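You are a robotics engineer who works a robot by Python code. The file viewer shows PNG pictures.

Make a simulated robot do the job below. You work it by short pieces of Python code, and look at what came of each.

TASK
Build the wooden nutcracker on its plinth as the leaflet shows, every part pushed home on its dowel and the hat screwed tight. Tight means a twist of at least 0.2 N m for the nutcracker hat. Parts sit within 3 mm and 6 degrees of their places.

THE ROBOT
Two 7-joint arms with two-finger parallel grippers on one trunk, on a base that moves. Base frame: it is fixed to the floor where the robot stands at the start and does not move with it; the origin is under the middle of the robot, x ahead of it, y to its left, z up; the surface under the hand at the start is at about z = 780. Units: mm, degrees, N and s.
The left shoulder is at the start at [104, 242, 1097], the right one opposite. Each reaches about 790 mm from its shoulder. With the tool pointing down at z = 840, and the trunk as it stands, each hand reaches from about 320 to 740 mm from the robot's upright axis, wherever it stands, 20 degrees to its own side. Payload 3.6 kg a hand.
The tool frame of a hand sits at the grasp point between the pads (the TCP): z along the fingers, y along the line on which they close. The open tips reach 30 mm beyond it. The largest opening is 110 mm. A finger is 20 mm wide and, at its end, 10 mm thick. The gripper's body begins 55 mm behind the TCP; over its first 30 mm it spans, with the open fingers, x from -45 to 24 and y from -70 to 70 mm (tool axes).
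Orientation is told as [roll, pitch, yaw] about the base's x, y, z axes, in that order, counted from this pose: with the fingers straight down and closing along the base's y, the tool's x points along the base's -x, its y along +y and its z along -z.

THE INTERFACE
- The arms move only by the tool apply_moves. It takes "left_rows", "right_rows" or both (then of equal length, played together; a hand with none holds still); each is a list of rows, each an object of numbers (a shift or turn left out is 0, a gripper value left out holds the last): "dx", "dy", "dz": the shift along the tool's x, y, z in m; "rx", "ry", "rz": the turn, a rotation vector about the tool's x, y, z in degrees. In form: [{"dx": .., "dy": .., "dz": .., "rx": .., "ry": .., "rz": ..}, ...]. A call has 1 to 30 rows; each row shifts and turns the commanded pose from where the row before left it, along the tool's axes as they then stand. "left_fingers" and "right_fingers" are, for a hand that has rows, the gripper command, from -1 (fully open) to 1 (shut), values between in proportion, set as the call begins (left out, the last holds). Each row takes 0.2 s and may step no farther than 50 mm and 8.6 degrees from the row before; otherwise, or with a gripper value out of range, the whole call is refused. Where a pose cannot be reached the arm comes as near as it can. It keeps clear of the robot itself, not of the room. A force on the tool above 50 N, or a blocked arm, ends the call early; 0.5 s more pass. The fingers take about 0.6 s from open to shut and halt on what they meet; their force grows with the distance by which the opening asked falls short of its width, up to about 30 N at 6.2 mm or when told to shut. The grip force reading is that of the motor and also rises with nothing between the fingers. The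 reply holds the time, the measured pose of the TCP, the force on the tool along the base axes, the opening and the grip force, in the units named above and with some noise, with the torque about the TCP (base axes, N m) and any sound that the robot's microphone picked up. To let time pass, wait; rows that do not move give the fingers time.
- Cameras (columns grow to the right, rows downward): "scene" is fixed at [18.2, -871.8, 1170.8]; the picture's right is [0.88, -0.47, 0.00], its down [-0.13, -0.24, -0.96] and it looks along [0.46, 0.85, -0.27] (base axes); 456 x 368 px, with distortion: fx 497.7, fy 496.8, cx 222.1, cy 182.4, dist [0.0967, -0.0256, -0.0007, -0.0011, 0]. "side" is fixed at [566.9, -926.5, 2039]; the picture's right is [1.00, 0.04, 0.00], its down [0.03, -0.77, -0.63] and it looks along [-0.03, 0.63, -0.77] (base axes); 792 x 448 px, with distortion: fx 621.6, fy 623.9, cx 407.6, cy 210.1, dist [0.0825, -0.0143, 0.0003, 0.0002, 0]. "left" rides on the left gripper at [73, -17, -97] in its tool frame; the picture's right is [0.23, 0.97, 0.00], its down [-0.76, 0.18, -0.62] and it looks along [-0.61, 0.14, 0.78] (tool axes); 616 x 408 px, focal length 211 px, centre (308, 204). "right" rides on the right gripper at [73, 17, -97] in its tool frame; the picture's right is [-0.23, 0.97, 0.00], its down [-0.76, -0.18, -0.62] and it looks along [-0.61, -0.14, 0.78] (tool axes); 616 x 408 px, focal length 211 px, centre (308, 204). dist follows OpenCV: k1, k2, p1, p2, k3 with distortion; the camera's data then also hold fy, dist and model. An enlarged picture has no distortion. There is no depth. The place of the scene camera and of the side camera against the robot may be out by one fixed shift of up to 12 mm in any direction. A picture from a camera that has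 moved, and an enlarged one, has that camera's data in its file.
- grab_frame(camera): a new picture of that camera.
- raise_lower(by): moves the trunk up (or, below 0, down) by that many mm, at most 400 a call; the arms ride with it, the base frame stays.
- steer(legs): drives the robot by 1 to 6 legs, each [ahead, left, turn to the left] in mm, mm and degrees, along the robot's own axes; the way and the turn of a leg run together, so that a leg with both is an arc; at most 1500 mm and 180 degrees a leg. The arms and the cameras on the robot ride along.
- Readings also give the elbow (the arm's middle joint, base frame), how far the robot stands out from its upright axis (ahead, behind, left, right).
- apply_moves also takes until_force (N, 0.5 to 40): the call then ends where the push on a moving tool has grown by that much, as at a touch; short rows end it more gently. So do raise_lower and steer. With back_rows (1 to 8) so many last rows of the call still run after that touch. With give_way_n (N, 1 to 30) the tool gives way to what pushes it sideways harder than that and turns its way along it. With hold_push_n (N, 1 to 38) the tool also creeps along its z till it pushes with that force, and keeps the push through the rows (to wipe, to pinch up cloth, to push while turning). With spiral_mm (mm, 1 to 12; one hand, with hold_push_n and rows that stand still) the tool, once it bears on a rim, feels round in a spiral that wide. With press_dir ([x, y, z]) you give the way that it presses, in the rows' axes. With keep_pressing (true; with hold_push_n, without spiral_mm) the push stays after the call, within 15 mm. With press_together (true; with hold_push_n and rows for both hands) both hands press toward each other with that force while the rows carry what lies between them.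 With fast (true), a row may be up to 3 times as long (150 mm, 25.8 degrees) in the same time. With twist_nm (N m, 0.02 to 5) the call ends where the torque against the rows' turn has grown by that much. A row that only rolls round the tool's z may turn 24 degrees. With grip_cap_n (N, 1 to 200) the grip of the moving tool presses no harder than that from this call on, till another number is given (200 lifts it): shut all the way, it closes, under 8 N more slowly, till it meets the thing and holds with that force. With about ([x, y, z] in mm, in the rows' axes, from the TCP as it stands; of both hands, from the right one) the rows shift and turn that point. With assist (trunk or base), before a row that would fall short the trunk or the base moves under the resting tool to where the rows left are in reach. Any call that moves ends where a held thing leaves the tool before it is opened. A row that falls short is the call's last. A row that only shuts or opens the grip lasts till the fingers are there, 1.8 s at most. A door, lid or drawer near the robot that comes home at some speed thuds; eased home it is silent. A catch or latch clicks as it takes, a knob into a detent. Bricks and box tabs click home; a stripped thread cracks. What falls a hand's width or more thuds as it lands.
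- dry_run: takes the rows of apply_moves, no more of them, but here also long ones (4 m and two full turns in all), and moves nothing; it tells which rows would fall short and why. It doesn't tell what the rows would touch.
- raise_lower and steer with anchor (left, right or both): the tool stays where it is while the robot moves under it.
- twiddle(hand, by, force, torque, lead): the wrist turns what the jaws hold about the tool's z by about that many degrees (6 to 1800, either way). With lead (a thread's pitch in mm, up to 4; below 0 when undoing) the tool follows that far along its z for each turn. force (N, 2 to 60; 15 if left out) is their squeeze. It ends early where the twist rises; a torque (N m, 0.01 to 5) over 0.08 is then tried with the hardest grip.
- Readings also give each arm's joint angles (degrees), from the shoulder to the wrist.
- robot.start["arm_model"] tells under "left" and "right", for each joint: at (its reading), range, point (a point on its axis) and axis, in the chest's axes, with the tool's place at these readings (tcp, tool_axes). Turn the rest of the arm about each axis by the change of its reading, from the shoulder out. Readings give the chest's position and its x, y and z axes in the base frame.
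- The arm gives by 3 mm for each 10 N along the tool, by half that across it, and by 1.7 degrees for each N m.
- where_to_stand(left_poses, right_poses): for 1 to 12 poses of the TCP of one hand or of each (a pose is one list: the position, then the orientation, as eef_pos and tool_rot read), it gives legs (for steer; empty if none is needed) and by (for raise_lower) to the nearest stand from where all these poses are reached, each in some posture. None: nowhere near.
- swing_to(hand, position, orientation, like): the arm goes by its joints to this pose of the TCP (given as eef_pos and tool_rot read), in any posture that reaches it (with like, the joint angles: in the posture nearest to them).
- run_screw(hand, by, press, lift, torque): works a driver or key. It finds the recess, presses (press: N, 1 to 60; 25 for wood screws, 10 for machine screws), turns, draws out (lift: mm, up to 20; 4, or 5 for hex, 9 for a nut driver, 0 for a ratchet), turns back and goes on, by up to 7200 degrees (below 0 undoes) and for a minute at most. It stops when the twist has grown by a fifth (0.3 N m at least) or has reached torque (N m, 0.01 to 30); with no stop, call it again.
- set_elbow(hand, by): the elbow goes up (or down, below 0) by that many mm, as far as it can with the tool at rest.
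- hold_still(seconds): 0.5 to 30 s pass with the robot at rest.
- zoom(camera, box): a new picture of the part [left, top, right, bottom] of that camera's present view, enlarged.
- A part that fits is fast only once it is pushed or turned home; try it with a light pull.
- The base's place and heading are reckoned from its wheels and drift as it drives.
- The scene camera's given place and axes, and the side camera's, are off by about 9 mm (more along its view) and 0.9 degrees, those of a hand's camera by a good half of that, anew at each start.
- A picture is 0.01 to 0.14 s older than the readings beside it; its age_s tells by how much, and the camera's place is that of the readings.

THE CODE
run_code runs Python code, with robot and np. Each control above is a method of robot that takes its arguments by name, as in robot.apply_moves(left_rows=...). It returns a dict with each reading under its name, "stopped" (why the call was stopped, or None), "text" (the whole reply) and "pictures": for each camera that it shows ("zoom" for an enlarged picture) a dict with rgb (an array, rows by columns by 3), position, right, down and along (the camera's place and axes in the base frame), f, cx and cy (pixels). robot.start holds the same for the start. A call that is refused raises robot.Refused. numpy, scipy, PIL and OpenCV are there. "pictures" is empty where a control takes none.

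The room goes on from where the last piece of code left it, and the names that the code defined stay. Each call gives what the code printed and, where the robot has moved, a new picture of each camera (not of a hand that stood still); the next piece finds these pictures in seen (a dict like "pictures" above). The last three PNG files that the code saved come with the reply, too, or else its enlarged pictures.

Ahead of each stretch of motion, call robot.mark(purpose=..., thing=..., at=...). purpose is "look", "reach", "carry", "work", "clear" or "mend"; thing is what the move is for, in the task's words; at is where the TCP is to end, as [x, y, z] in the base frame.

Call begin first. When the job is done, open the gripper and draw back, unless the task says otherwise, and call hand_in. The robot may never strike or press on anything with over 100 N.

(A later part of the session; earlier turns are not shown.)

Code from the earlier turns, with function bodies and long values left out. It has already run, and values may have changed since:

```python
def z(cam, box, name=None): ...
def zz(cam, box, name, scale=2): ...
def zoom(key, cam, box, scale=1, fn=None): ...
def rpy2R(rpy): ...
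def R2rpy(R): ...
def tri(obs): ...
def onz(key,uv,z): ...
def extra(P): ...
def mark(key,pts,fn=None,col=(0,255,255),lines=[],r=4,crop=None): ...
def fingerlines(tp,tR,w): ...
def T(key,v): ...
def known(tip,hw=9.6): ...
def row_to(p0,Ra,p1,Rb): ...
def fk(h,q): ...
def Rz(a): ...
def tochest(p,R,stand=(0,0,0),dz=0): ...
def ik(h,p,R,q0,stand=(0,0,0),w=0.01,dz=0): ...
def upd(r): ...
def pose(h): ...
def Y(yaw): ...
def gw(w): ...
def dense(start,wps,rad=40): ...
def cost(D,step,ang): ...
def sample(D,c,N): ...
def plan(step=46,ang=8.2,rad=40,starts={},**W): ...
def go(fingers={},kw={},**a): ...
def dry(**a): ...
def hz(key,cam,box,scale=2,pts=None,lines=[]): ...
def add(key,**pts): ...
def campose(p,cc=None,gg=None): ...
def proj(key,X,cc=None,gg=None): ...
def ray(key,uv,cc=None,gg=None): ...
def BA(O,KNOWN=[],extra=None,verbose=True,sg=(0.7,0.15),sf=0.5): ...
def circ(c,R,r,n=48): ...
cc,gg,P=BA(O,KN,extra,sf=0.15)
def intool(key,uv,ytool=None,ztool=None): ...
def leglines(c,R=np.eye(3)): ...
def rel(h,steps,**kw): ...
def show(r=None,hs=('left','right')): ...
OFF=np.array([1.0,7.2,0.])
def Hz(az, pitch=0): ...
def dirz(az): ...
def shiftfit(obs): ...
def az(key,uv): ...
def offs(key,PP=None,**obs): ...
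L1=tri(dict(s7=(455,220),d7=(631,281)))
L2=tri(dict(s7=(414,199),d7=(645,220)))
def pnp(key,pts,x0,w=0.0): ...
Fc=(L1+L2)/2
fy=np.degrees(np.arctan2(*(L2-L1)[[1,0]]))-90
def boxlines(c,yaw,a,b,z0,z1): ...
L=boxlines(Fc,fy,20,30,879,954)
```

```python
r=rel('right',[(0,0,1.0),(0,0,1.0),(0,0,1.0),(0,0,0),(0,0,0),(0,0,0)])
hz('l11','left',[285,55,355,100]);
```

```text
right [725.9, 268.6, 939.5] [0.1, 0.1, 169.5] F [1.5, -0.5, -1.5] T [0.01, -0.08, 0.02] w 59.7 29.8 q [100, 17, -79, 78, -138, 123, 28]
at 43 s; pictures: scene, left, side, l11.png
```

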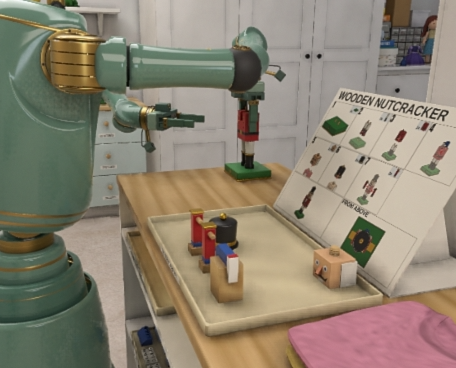

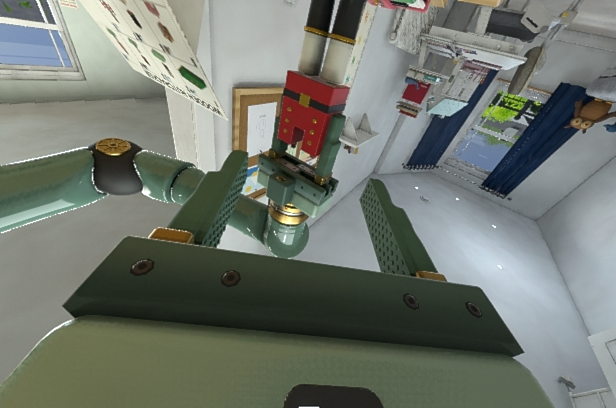

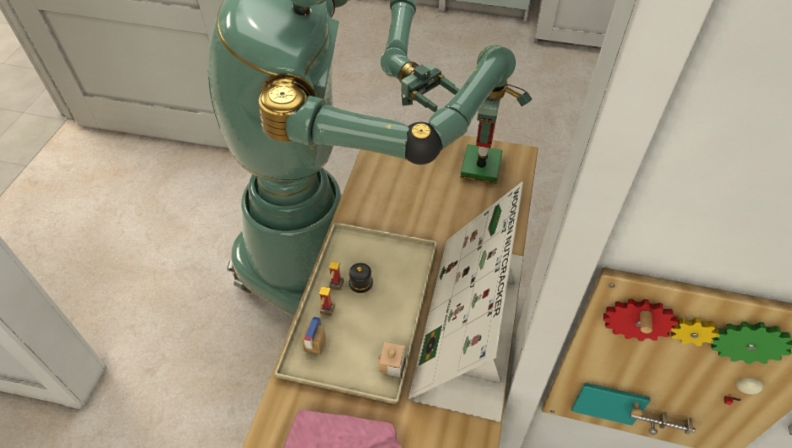

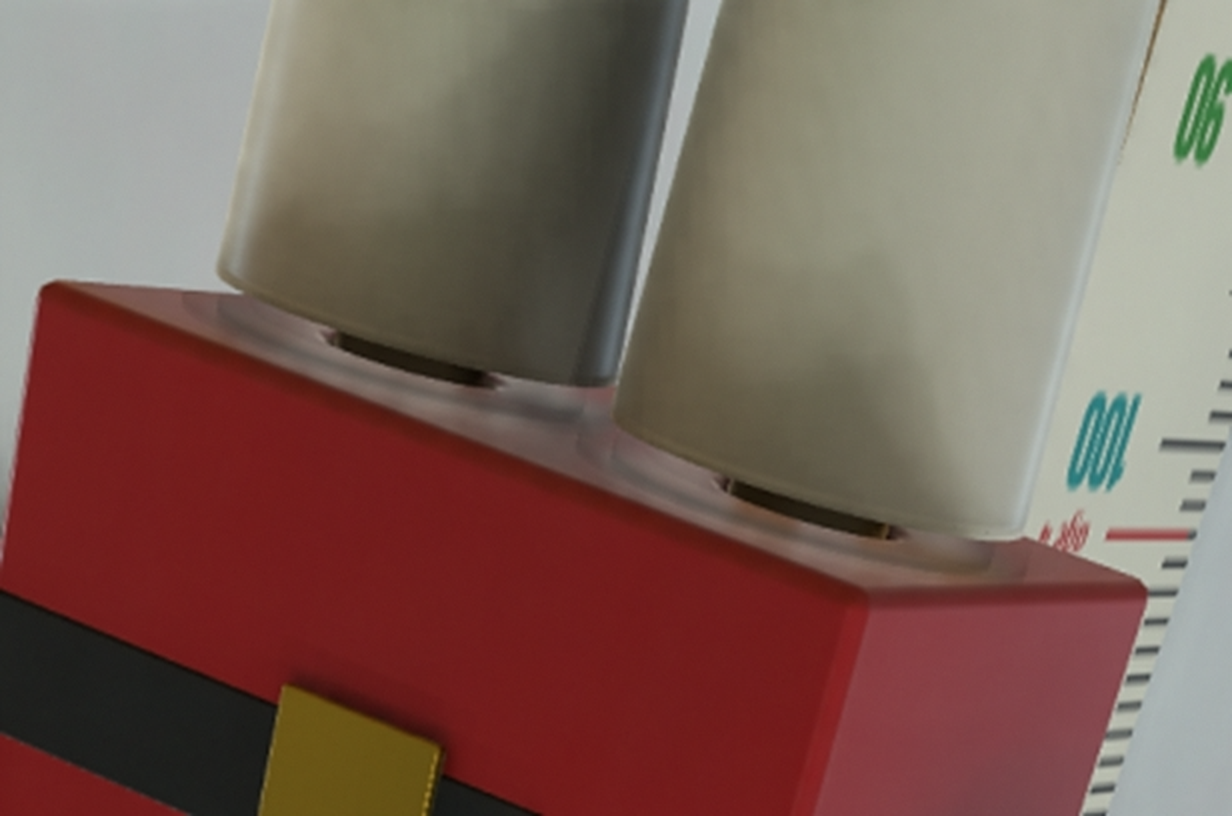

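```python
robot.mark(purpose='work',thing='press the body home',at=[727.,268.,936.])
r=rel('right',[(1.0,-0.3,-3)]+[(0,0,0)]*9,hold_push_n=26)
print(r['text'][-400:])
hz('l11','left',[285,55,355,100]);
```

```text
right [727.0, 269.2, 938.0] [0.1, 0.2, 169.4] F [-0.5, -3.4, 23.7] T [-0.21, 0.13, 0.0] w 59.7 29.7 q [100, 17, -80, 78, -138, 122, 28]
ngles: [99.9, 17.2, -79.5, 77.6, -137.6, 122.1, 28.2]
right_elbow: [554.5, 38.0, 1088.5]
right joints allow a turn about the tool's z of: [150.0, -210.0]
trunk travel left (down, up): [-218.0, 545.0]
robot x, y, heading: [149.9, 344.8, 0.1]
stands out: [673.0, 320.0, 523.0, 377.0]
chest position: [231.0, 342.9, 1104.5]
chest axes: [[0.9733, 0.0001, -0.2295], [0.0, 1.0, 0.0], [0.2295, 0.0, 0.9733]]
at 46 s; pictures: scene, left, side, l11.png
```

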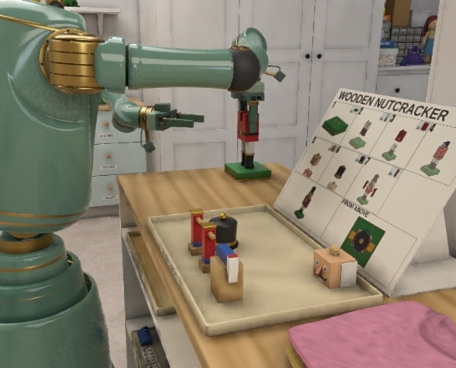

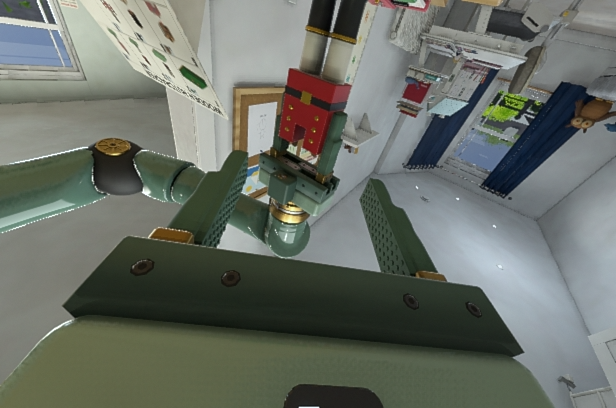

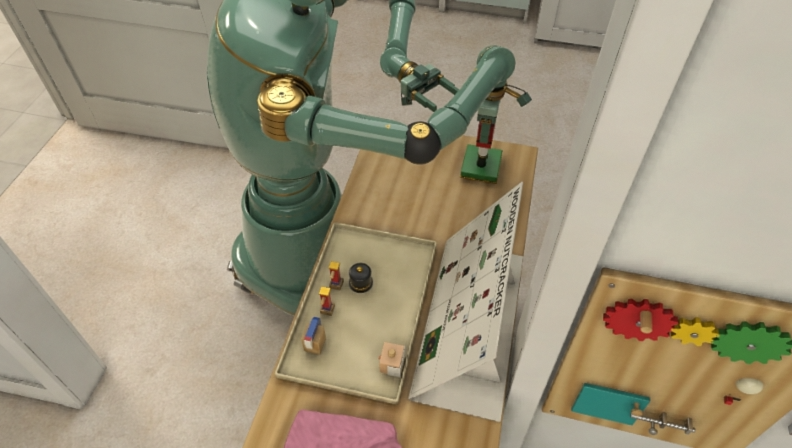

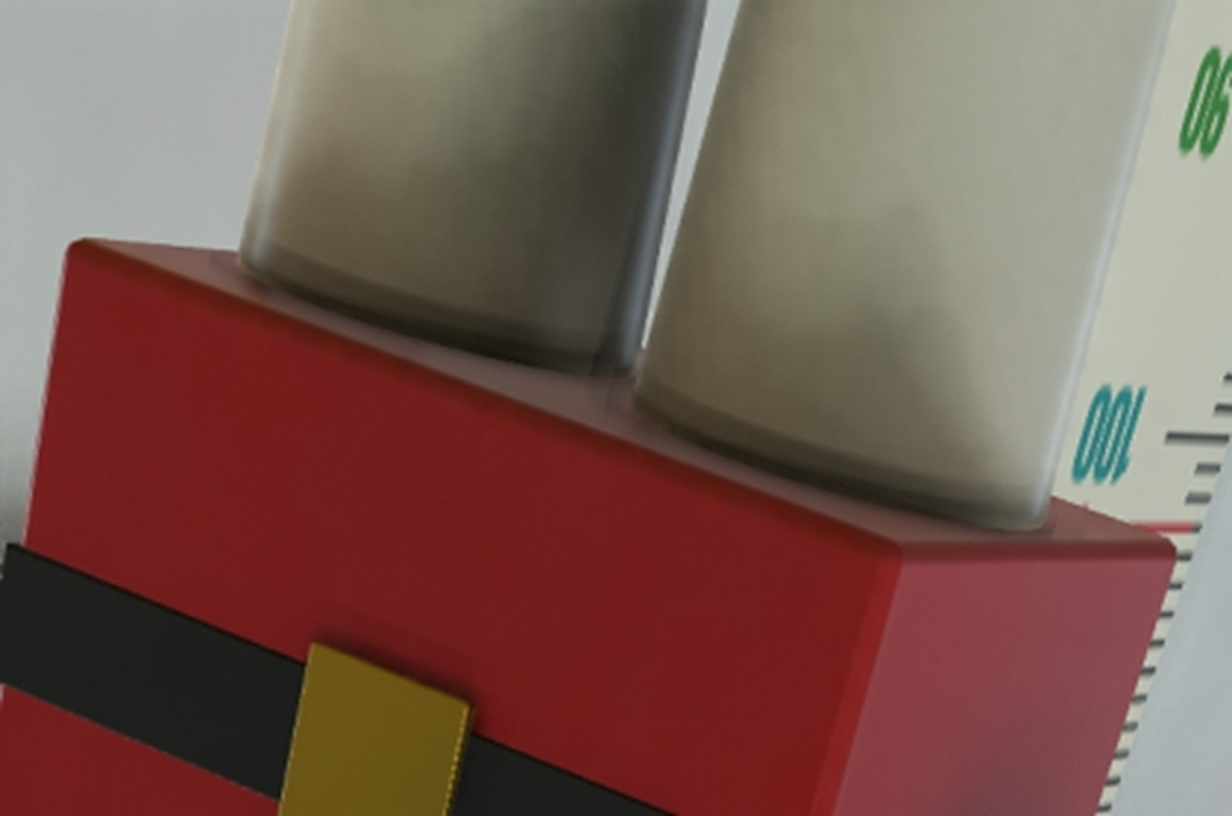

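```python
r=rel('right',[(0,-0.6,6),(0,-0.6,5)])
r=rel('right',[(0,0,0),(0,0,14),(0,0,24),(0,0,14)],right_fingers=gw(70))
hz('s12','scene',[212,85,288,150]);
```

```text
right [726.9, 267.3, 939.0] [0.0, 0.0, 169.5] F [0.0, 1.8, 0.0] T [0.0, 0.0, 0.0] w 59.7 29.8 q [100, 18, -79, 78, -137, 122, 28]
right [727.7, 268.3, 988.3] [0.0, -0.1, 169.4] F [0.0, 0.1, 0.3] T [0.02, -0.03, -0.01] w 70.1 0.0 q [106, 17, -80, 76, -134, 126, 25]
at 48 s; pictures: scene, right, left, side, s12.png
```

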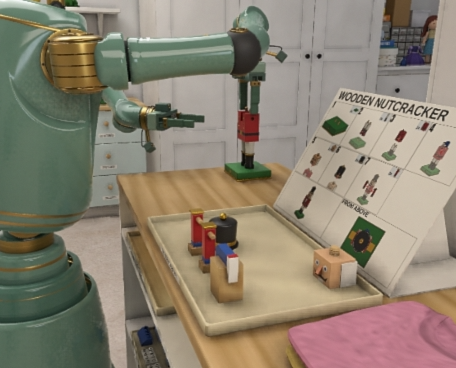

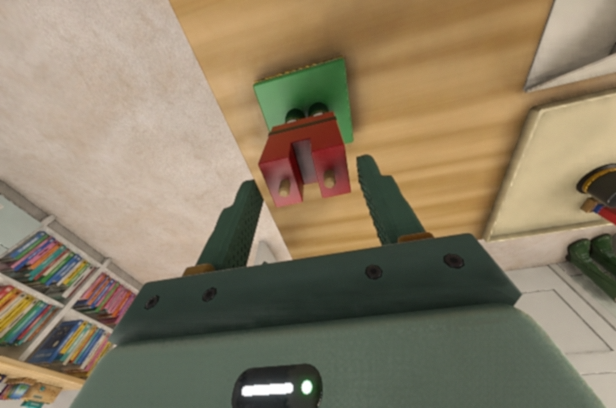

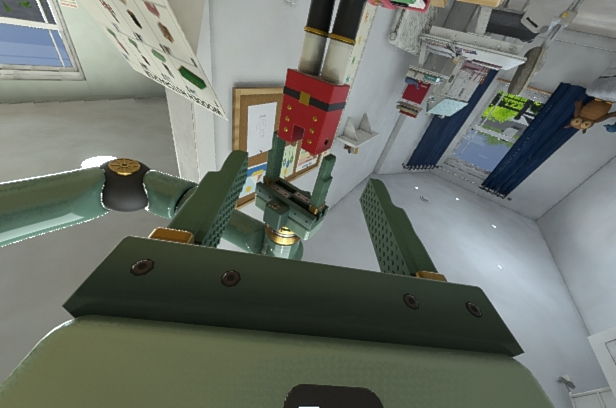

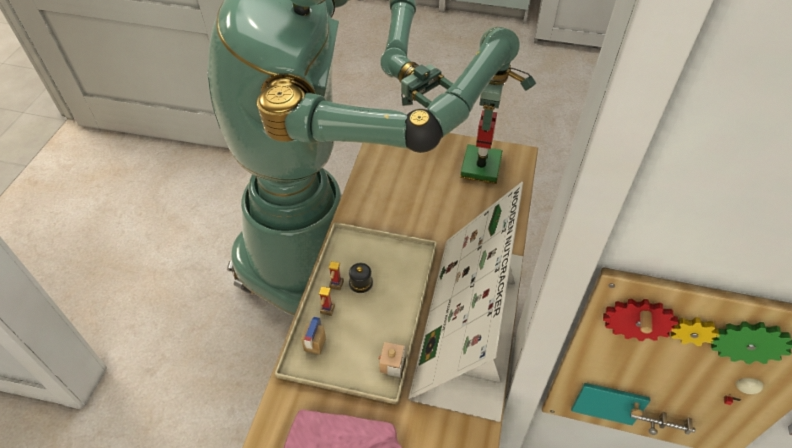

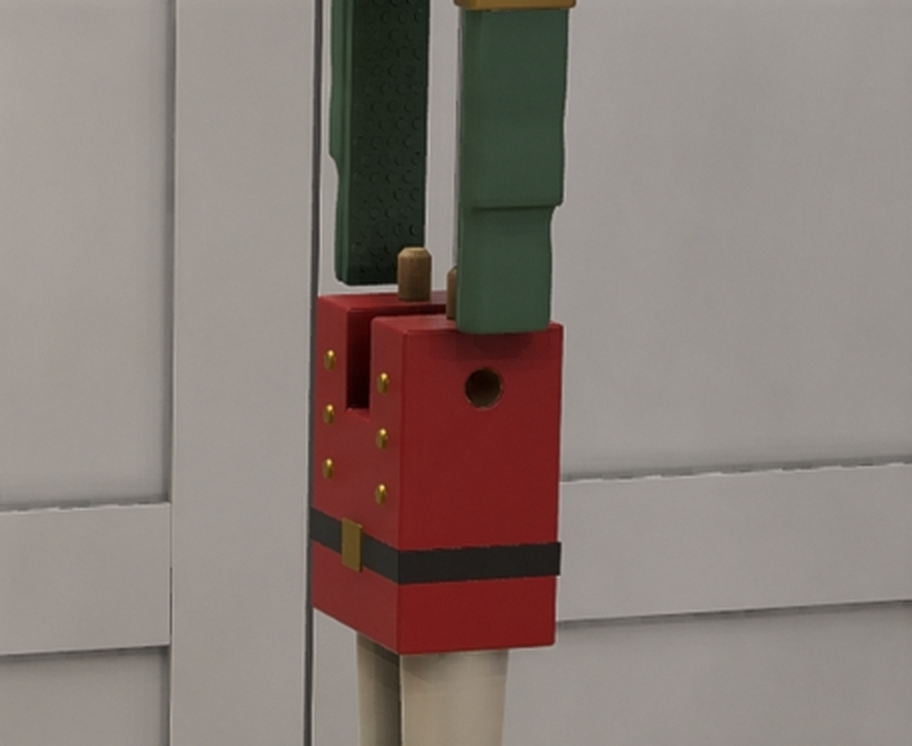

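```python
r=rel('right',[(0,0,1.0),(0,0,0)],right_fingers=gw(44))
r=rel('right',[(0,0,-2.5)]*5+[(0,0,-1.5)]*10,until_force=38)
hz('l11','left',[265,55,375,175]);
```

```text
right [727.6, 266.9, 989.2] [0.0, -0.1, 169.5] F [0.3, 0.6, 0.3] T [0.03, 0.0, -0.01] w 43.7 0.1 q [107, 17, -80, 76, -134, 127, 25]
STOPPED: stopped in row 12 (right hand): the force on the tool changed by as much as was asked; the commanded pose now lies on the row's line, as far along as the tool got
right [728.3, 267.5, 988.7] [-0.1, 0.2, 169.4] F [0.8, -0.2, 3.1] T [-0.07, -0.07, 0.01] w 43.7 0.0 q [107, 17, -80, 76, -134, 126, 25]
at 52 s; pictures: scene, right, left, side, l11.png
```

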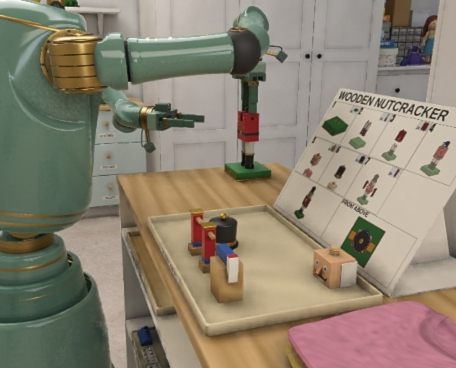

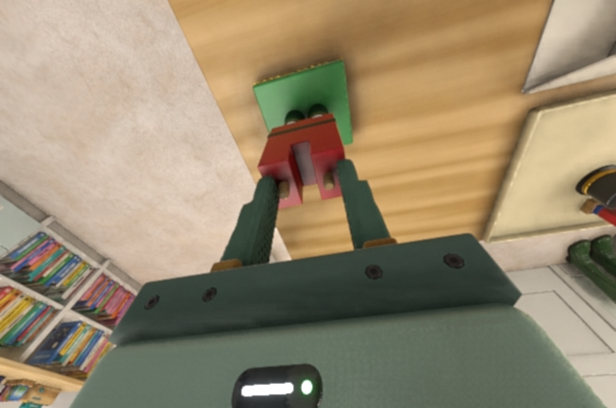

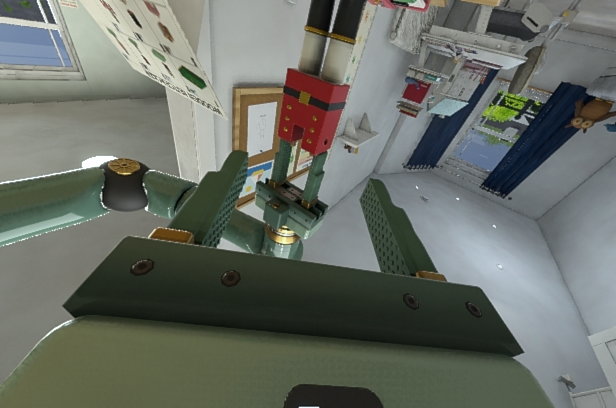

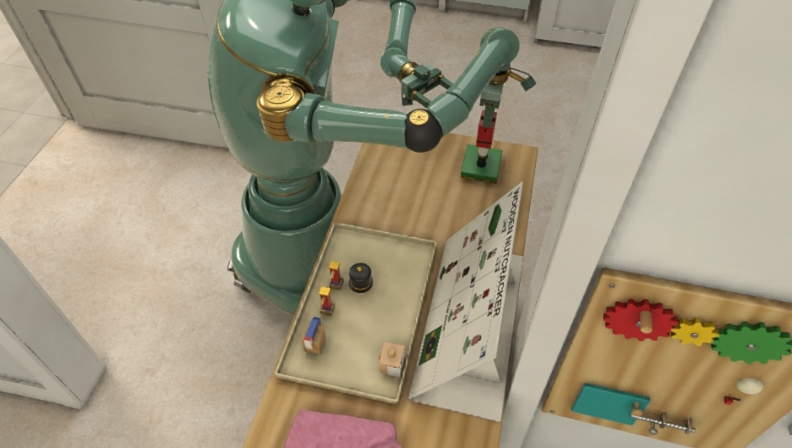

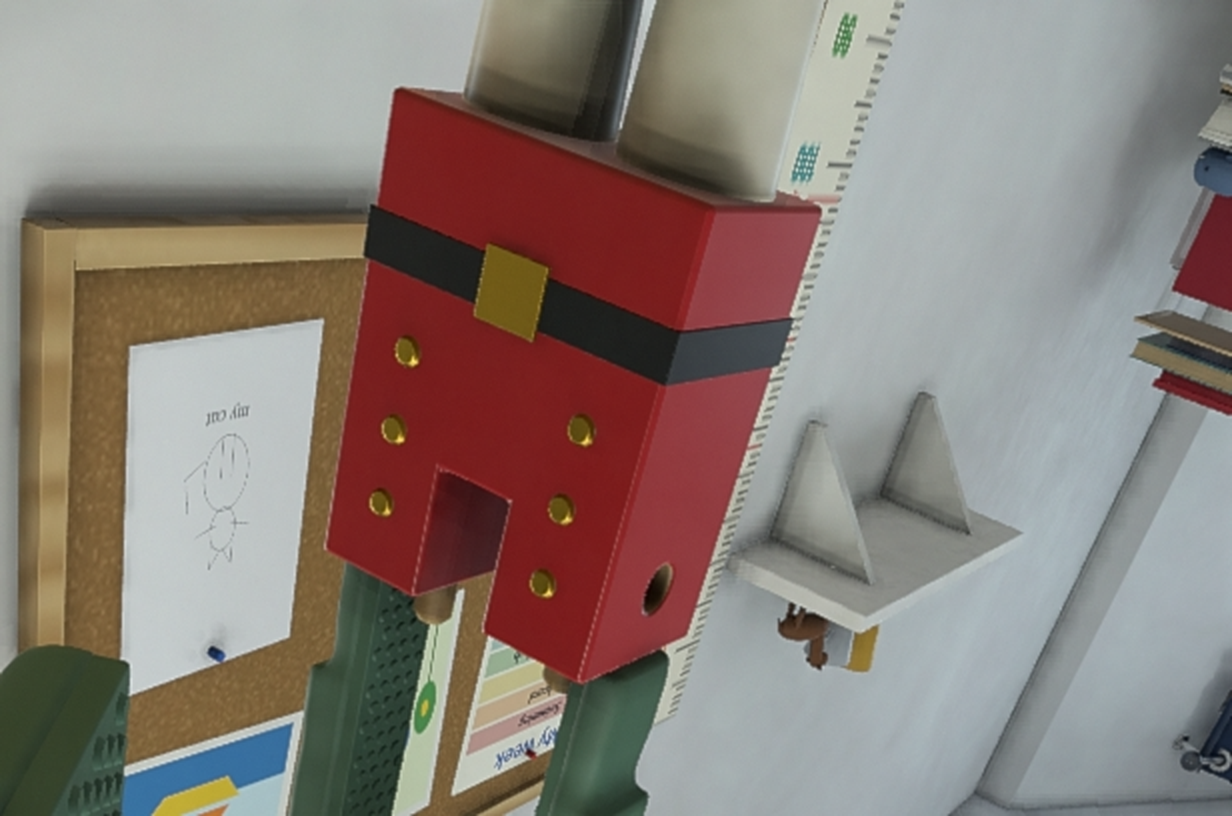

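```python
print(r['text'][-300:])
hz('l12','left',[285,55,355,100]); hz('l13','left',[280,0,383,100]); hz('s13','scene',[222,125,273,185]);
```

```text
376.0]
chest position: [233.0, 343.9, 1104.8]
chest axes: [[0.9729, 0.0002, -0.2311], [-0.0002, 1.0, -0.0001], [0.2311, 0.0001, 0.9729]]
stopped in row 12 (right hand): the force on the tool changed by as much as was asked; the commanded pose now lies on the row's line, as far along as the tool got
at 52 s; pictures: l12.png, l13.png, s13.png
```

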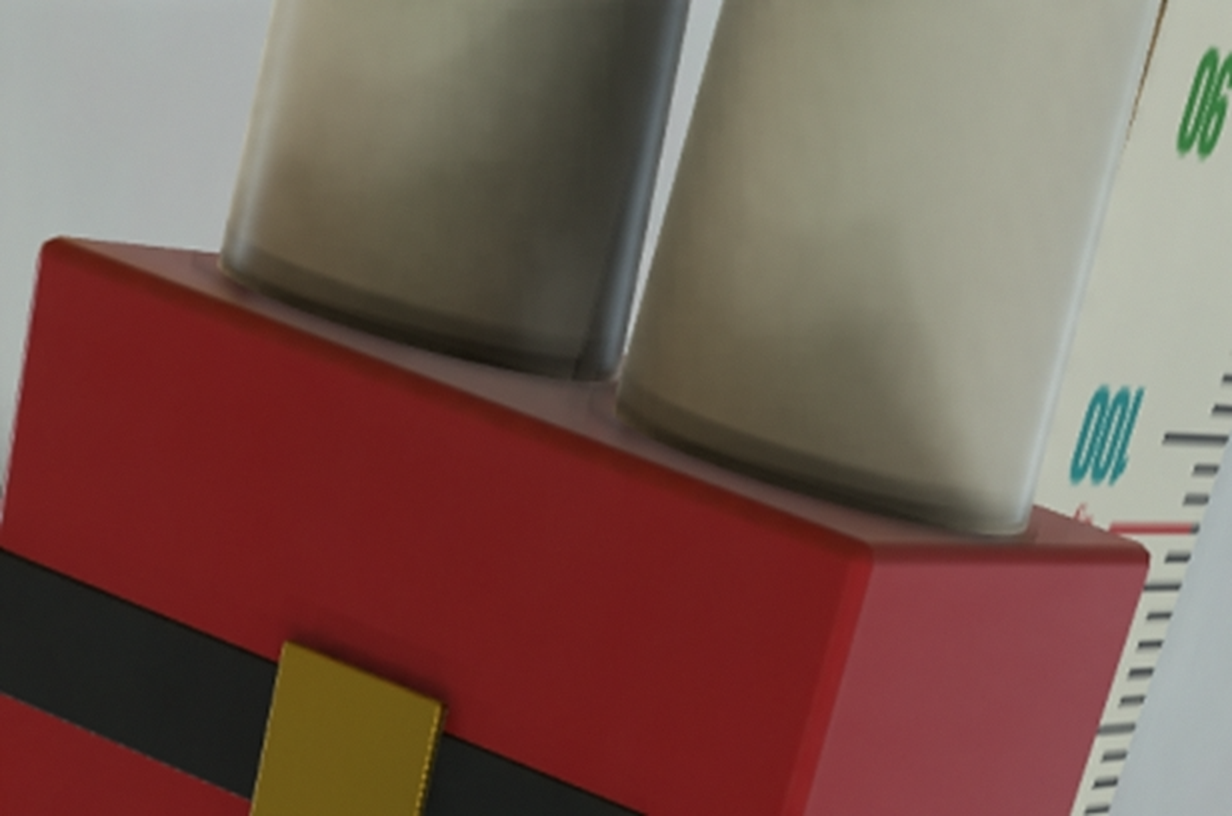

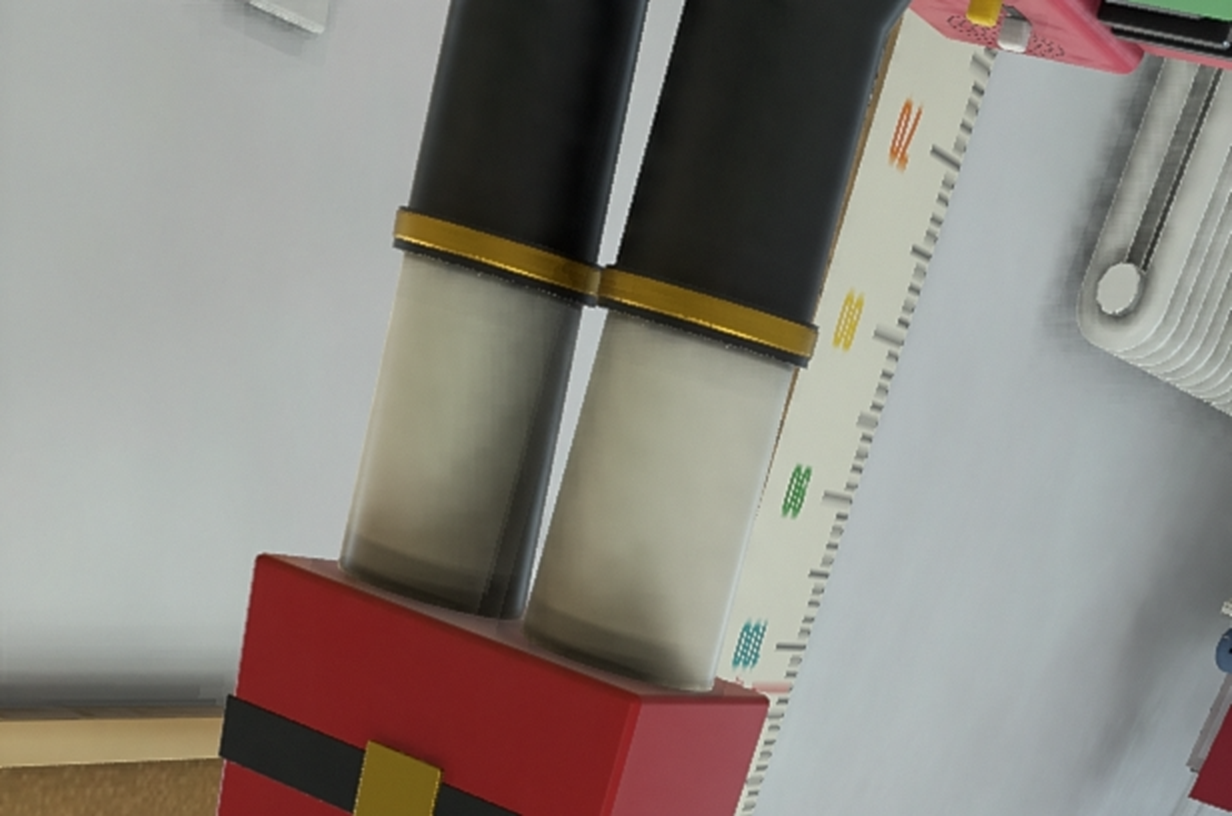

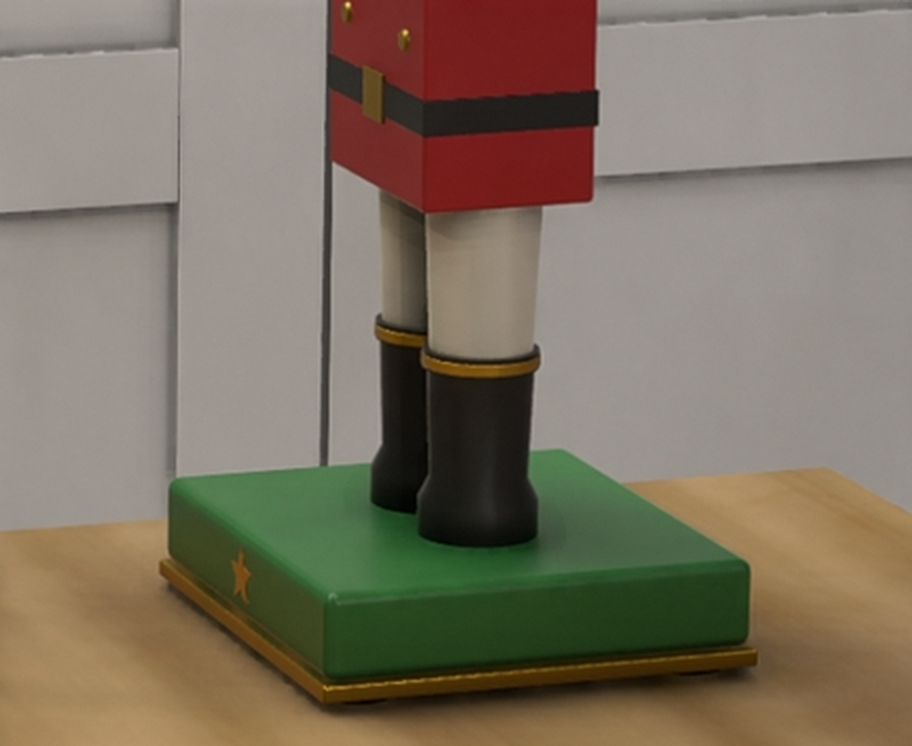

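```python
robot.mark(purpose='work',thing='press the body home over the far leg',at=[728.,267.,986.])
r=upd(robot.apply_moves(right_rows=[dict(dz=-0.003,rx=-3.0)],about=[0,0,30])); show(r,['right'])
r=rel('right',[(0,0,-2)]*12,until_force=26)
```

```text
right [727.5, 268.1, 989.7] [2.9, 0.1, 169.6] F [0.7, 0.3, 0.4] T [0.0, -0.01, -0.04] w 43.8 0.3 q [108, 15, -83, 74, -134, 128, 24]
STOPPED: stopped in row 9 (right hand): the force on the tool changed by as much as was asked; the commanded pose now lies on the row's line, as far along as the tool got
right [728.0, 268.1, 989.2] [1.8, 0.2, 169.4] F [1.7, 1.1, 3.8] T [0.16, -0.15, 0.01] w 44.2 0.6 q [108, 16, -82, 75, -134, 127, 25]
at 55 s; pictures: scene, left, side
```

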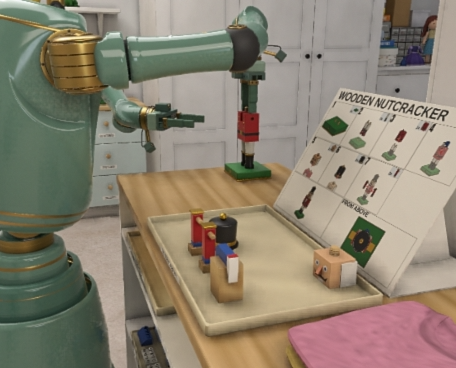

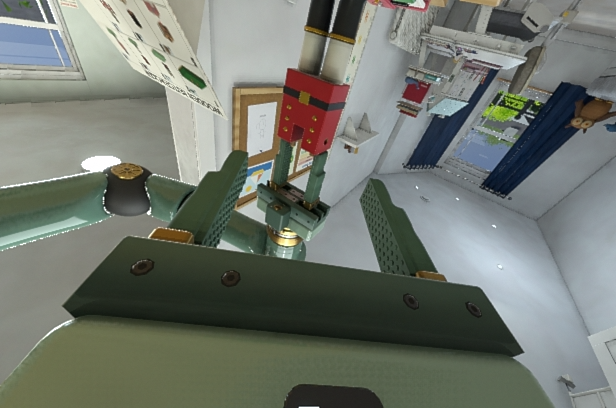

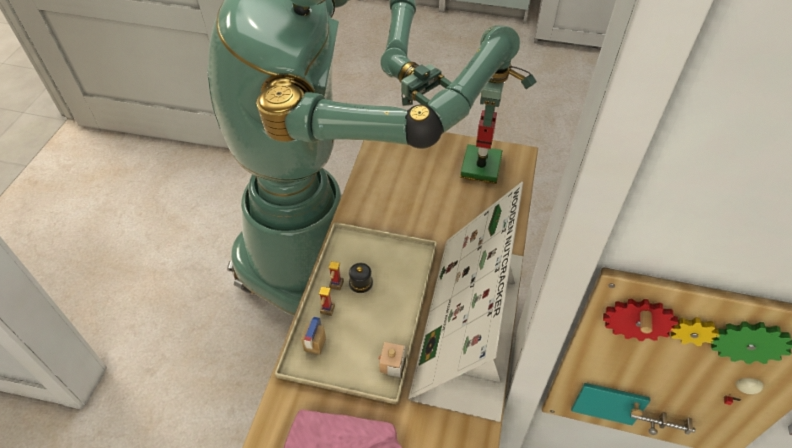

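```python
robot.mark(purpose='work',thing='try the body with a light pull',at=[728.,267.,992.])
r=upd(robot.apply_moves(right_rows=[dict(dz=-0.002,rx=1.8)],about=[0,0,30])); show(r,['right'])
r=upd(robot.apply_moves(right_rows=[{}],right_fingers=1)); show(r,['right'])
r=rel('right',[(0,0,1.2),(0,0,1.2),(0,0,0),(0,0,0),(0,0,0)])
hz('l14','left',[285,55,355,100]);
```

```text
right [726.9, 265.7, 989.1] [1.2, 0.3, 169.4] F [0.0, 0.4, 0.3] T [0.01, -0.02, 0.0] w 44.2 0.7 q [108, 16, -82, 76, -134, 127, 25]
right [726.5, 266.4, 989.7] [1.1, 0.2, 169.5] F [0.0, 0.6, 0.7] T [0.08, 0.0, -0.02] w 38.7 30.0 q [108, 16, -82, 76, -134, 127, 25]
right [727.2, 267.4, 991.2] [1.3, 0.3, 169.5] F [0.2, -0.4, -0.7] T [-0.02, -0.05, -0.02] w 38.7 29.9 q [108, 16, -82, 76, -134, 127, 25]
at 57 s; pictures: scene, right, left, side, l14.png
```

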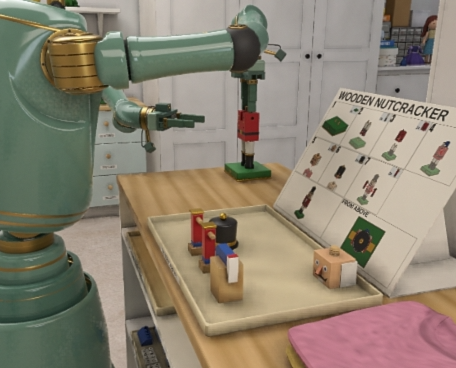

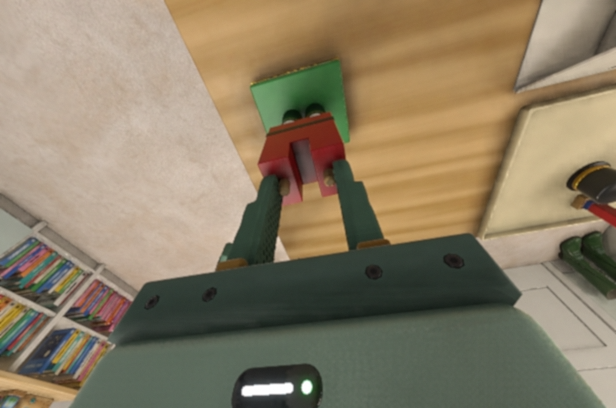

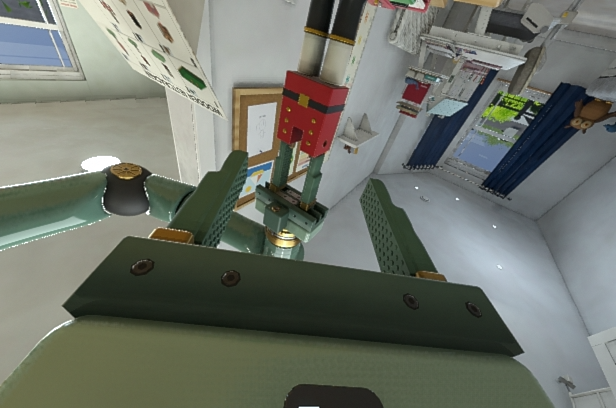

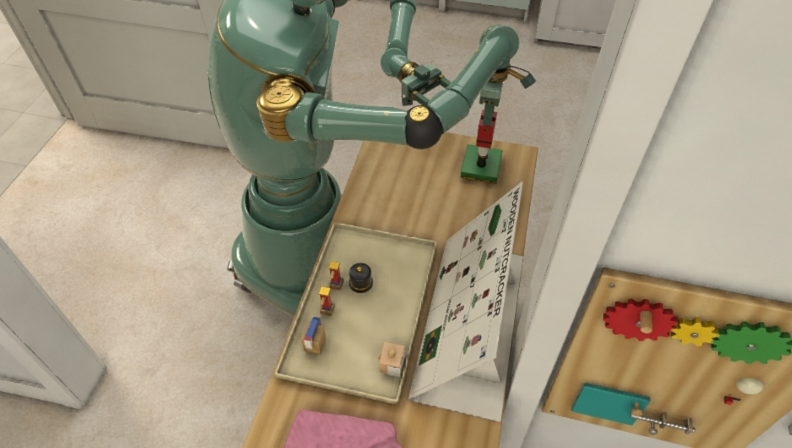

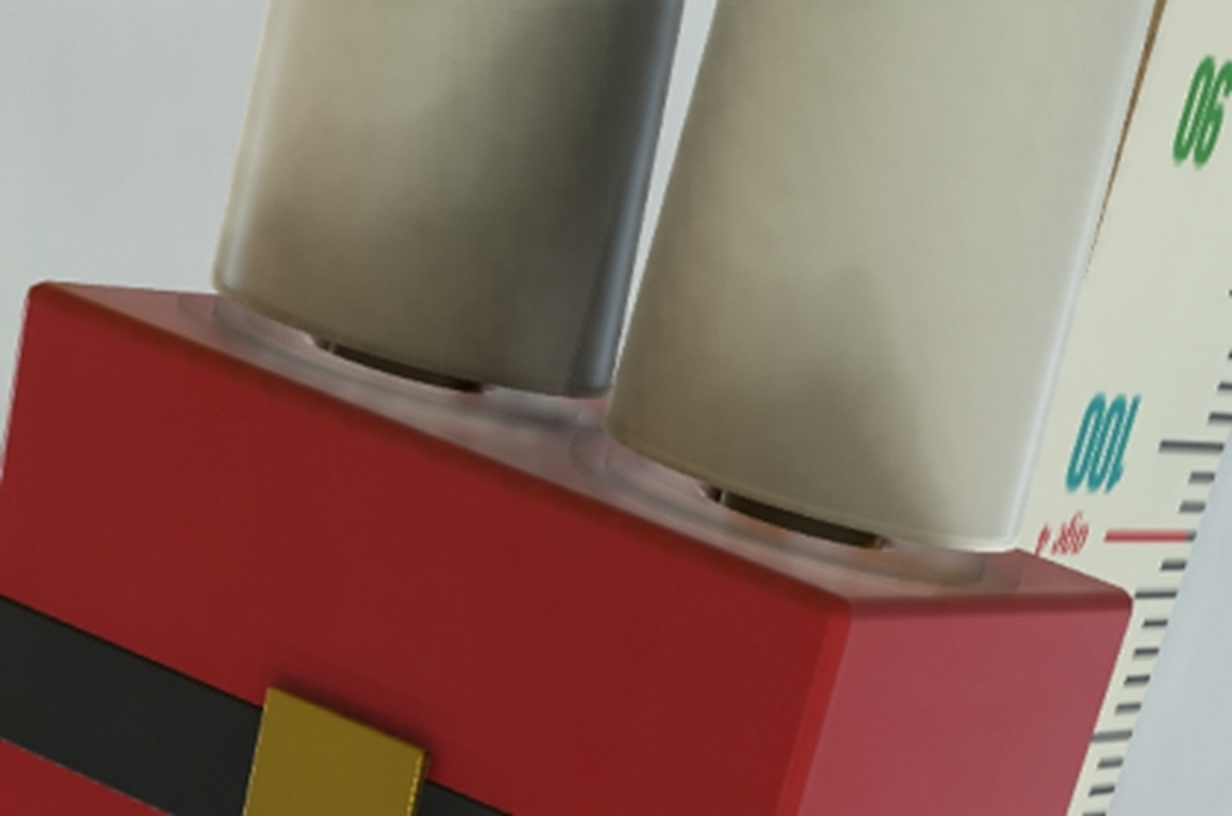

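```python
def zat(key,uv,xy):
    c,d=ray(key,uv,gg={}); c=c+OFF; t=np.dot(xy[:2]-c[:2],d[:2])/np.dot(d[:2],d[:2]); X=c+t*d
    return X[2], float(np.cross(np.append(d[:2]/np.linalg.norm(d[:2]),0),np.append(X[:2]-xy[:2],0))[2])
fu=dirz(fy); fv=dirz(fy+90)
c2=Fc-19.6*fu+29.6*fv; c1=Fc-19.6*fu-29.6*fv; c3=Fc+19.6*fu+29.6*fv
print('l9 holes',zat('l9',(481,478),L1),zat('l9',(689,563),L2),'rims',zat('l9',(508.5,317),L1),zat('l9',(727,399.5),L2))
print('l9 corners',zat('l9',(288,444),c1),zat('l9',(712,622),c2),zat('l9',(865,598),c3))
print('l12 corners',zat('l12',(45,238),c1),zat('l12',(872,548),c2),zat('l12',(1149,547),c3),'rims',zat('l12',(418,322),L1),zat('l12',(822,472),L2))
hz('r15','right',[245,50,365,135]); hz('l15','left',[290,0,380,60]);
```

```text
l9 holes (np.float64(898.1415096702649), 1.7778626634953016) (np.float64(898.2880754883381), 1.766345134578314) rims (np.float64(881.3596452240944), 1.2255457296351975) (np.float64(881.6003308976144), 1.2121995090618176)
l9 corners (np.float64(898.4529297873297), 2.276362493807716) (np.float64(898.7246758301624), 1.7576569981767403) (np.float64(898.635657178051), 1.1587836032122567)
l12 corners (np.float64(883.3032209904529), 3.208942809405081) (np.float64(883.3157656812397), 2.9777283135418644) (np.float64(883.6288219010696), 2.0597589021198366) rims (np.float64(883.2954388447522), 3.050583449028265) (np.float64(883.3759368334505), 3.1858695708935096)
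at 57 s; pictures: r15.png, l15.png
```

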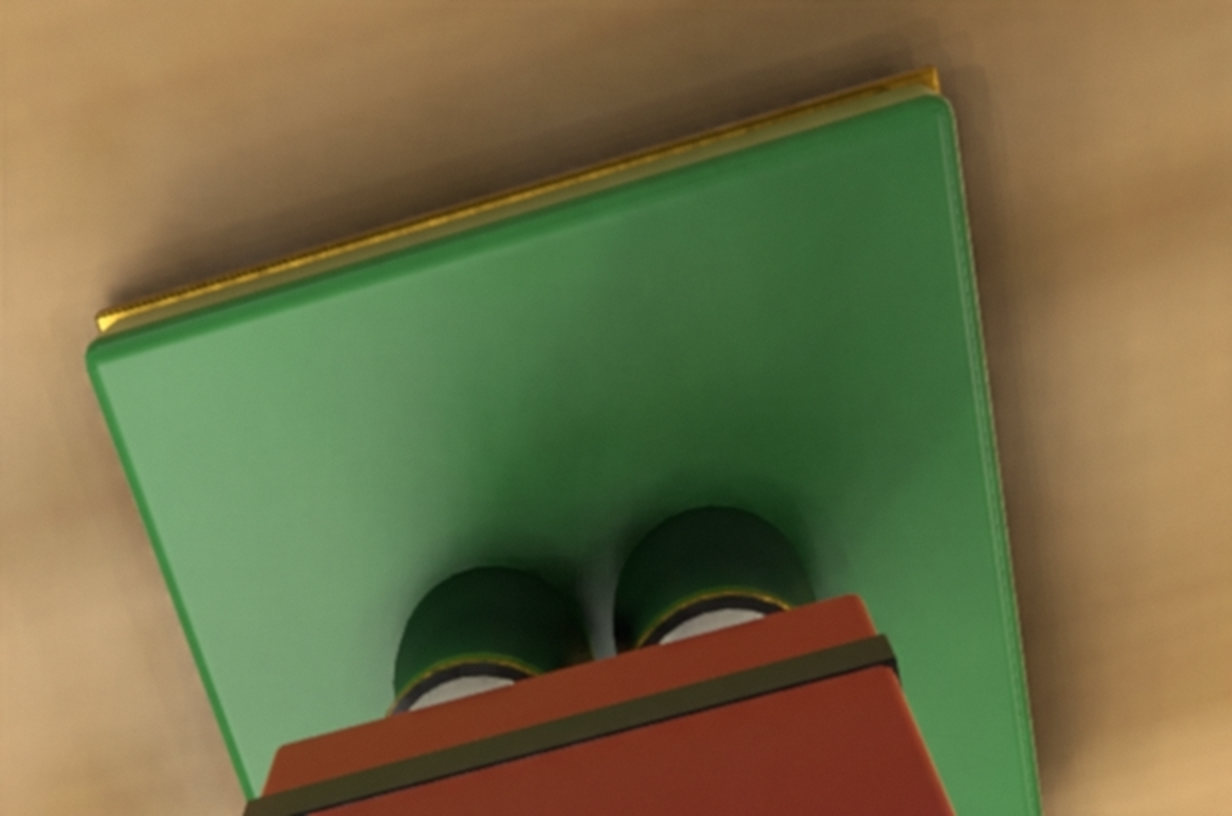

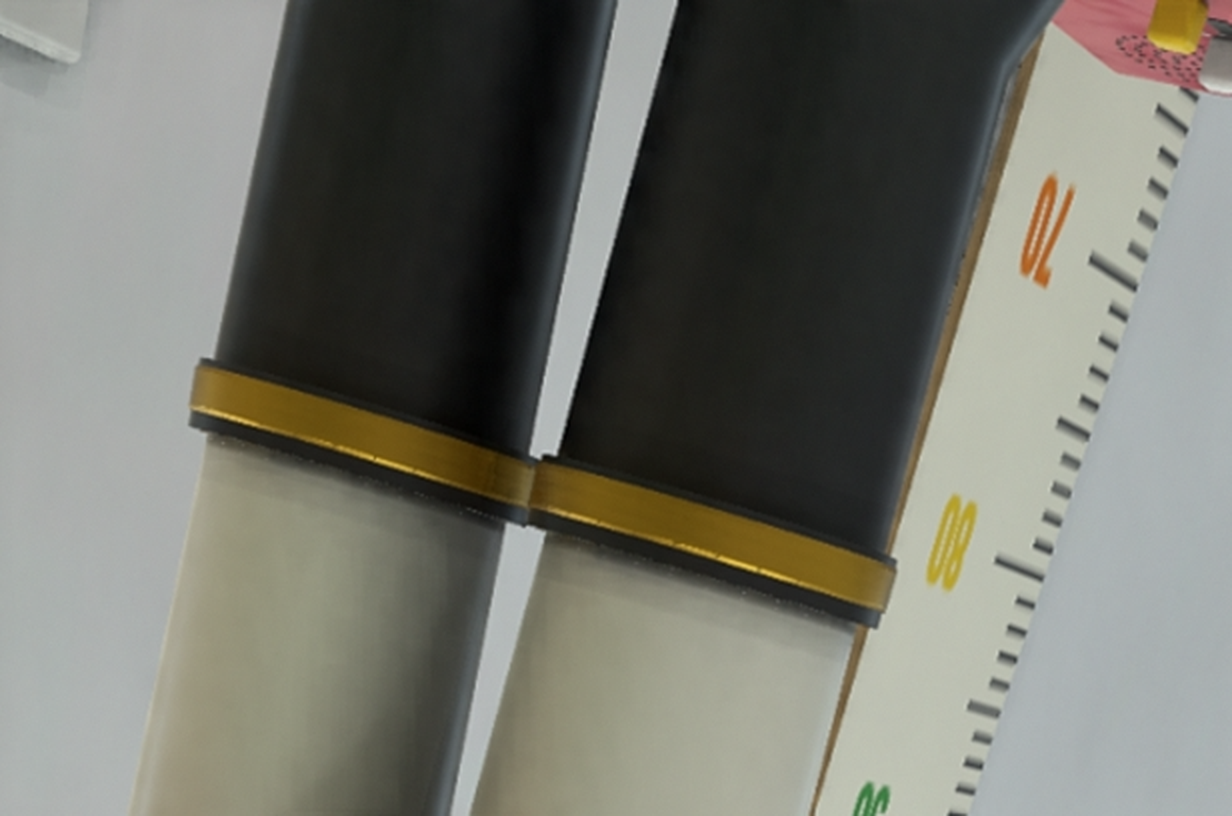

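```python
robot.mark(purpose='work',thing='press the body home over the near leg',at=[728.,267.,986.])
r=rel('right',[(0,0,-2.4)])
r=upd(robot.apply_moves(right_rows=[dict(dz=-0.001),dict(dz=-0.001,rx=5.3)],about=[0,0,30],right_fingers=gw(45))); show(r,['right'])
r=rel('right',[(0,0,-2.5)]*4+[(0,0,-1.5)]*14,until_force=39)
```

```text
right [726.4, 266.8, 989.6] [1.1, 0.2, 169.6] F [-0.2, 0.5, 0.7] T [0.09, 0.0, 0.05] w 38.7 29.8 q [108, 16, -82, 76, -134, 127, 25]
right [726.6, 265.1, 992.0] [-4.1, 0.1, 169.1] F [0.3, 0.9, 0.4] T [0.03, 0.05, 0.01] w 44.8 0.0 q [105, 19, -77, 79, -133, 124, 28]
STOPPED: stopped in row 12 (right hand): the force on the tool changed by as much as was asked; the commanded pose now lies on the row's line, as far along as the tool got
right [727.0, 263.5, 989.3] [-2.9, 0.5, 169.1] F [0.9, -0.6, 4.5] T [-0.18, -0.08, 0.04] w 44.9 0.0 q [106, 19, -78, 78, -133, 124, 28]
at 61 s; pictures: scene, right, side
```

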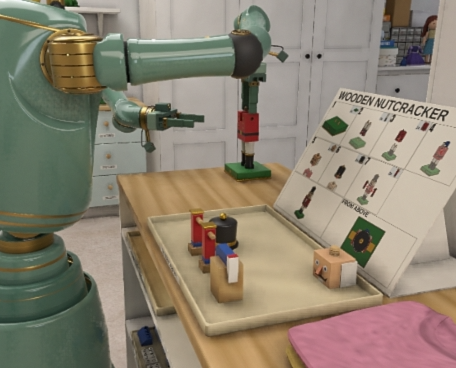

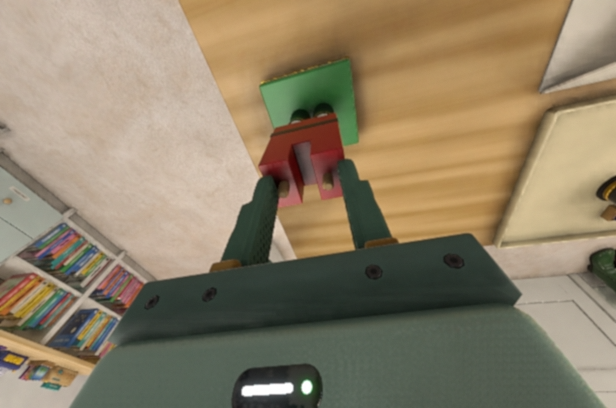

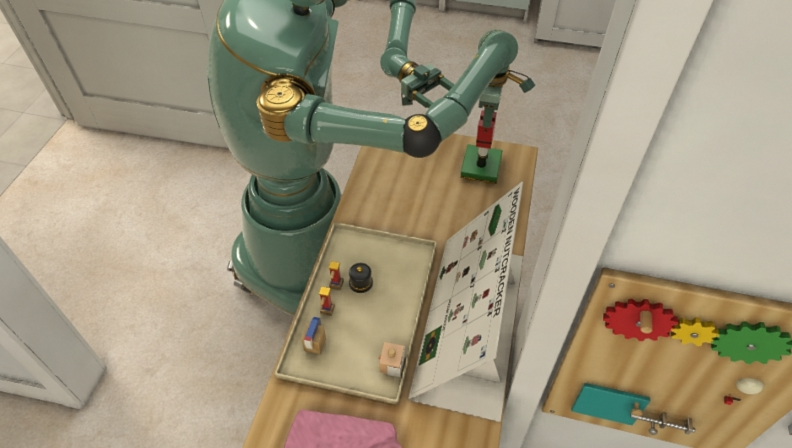

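```python
k0=(P['kFm']+P['kBp']+P['kFp']+P['kBm'])/4
jm=(P['jFm']+P['jFp'])/2; jc=(P['jCm']+P['jCp'])/2; jy=np.degrees(np.arctan2(*(jc-jm)[[1,0]]))-90
print(k0,jm,jc,jy)
jg=(jm+jc)/2-0.6*dirz(jy+90); jg[2]=k0[2]+20
Rj=Y(jy-180)
tg=jg-OFF; tg[2]=925
pr,Rr=pose('right')
W=[(pr+[0,0,45],Y(fy-180)),(np.array([600,60,1010.]),Rj),(tg+[10,15,45],Rj),(tg,Rj)]
dry(right=W)
robot.mark(purpose='reach',thing='jaw lever',at=[float(tg[0]),float(tg[1]),860.])
r=rel('right',[(0,0,6),(0,0,12)])
W[0]=(pr+[0,0,50],Y(fy-180))
r=go(right=W,rad=30,fingers=dict(right=gw(75)))
allp=[P[n]-OFF for n in P if n[0] in 'jka' or n.startswith('beard')]
hz('r16','right',[225,85,385,215],pts=allp);
```

```text
[ 346.45 -288.18  840.33] [ 341.45 -316.14  860.  ] [ 352.31 -255.9   848.51] -10.225789894236698
18 every row is in reach
right [727.0, 264.5, 1006.3] [-4.2, 0.2, 169.5] F [0.6, -0.4, -0.3] T [0.01, 0.01, -0.01] w 45.0 0.1 q [107, 19, -78, 78, -131, 124, 26]
right [342.2, -293.1, 924.5] [-0.2, -0.1, 169.4] F [0.6, 0.5, 0.4] T [0.01, -0.01, -0.02] w 74.8 0.1 q [105, 128, -88, 106, -128, 115, -49]
at 66 s; pictures: scene, right, side, r16.png
```

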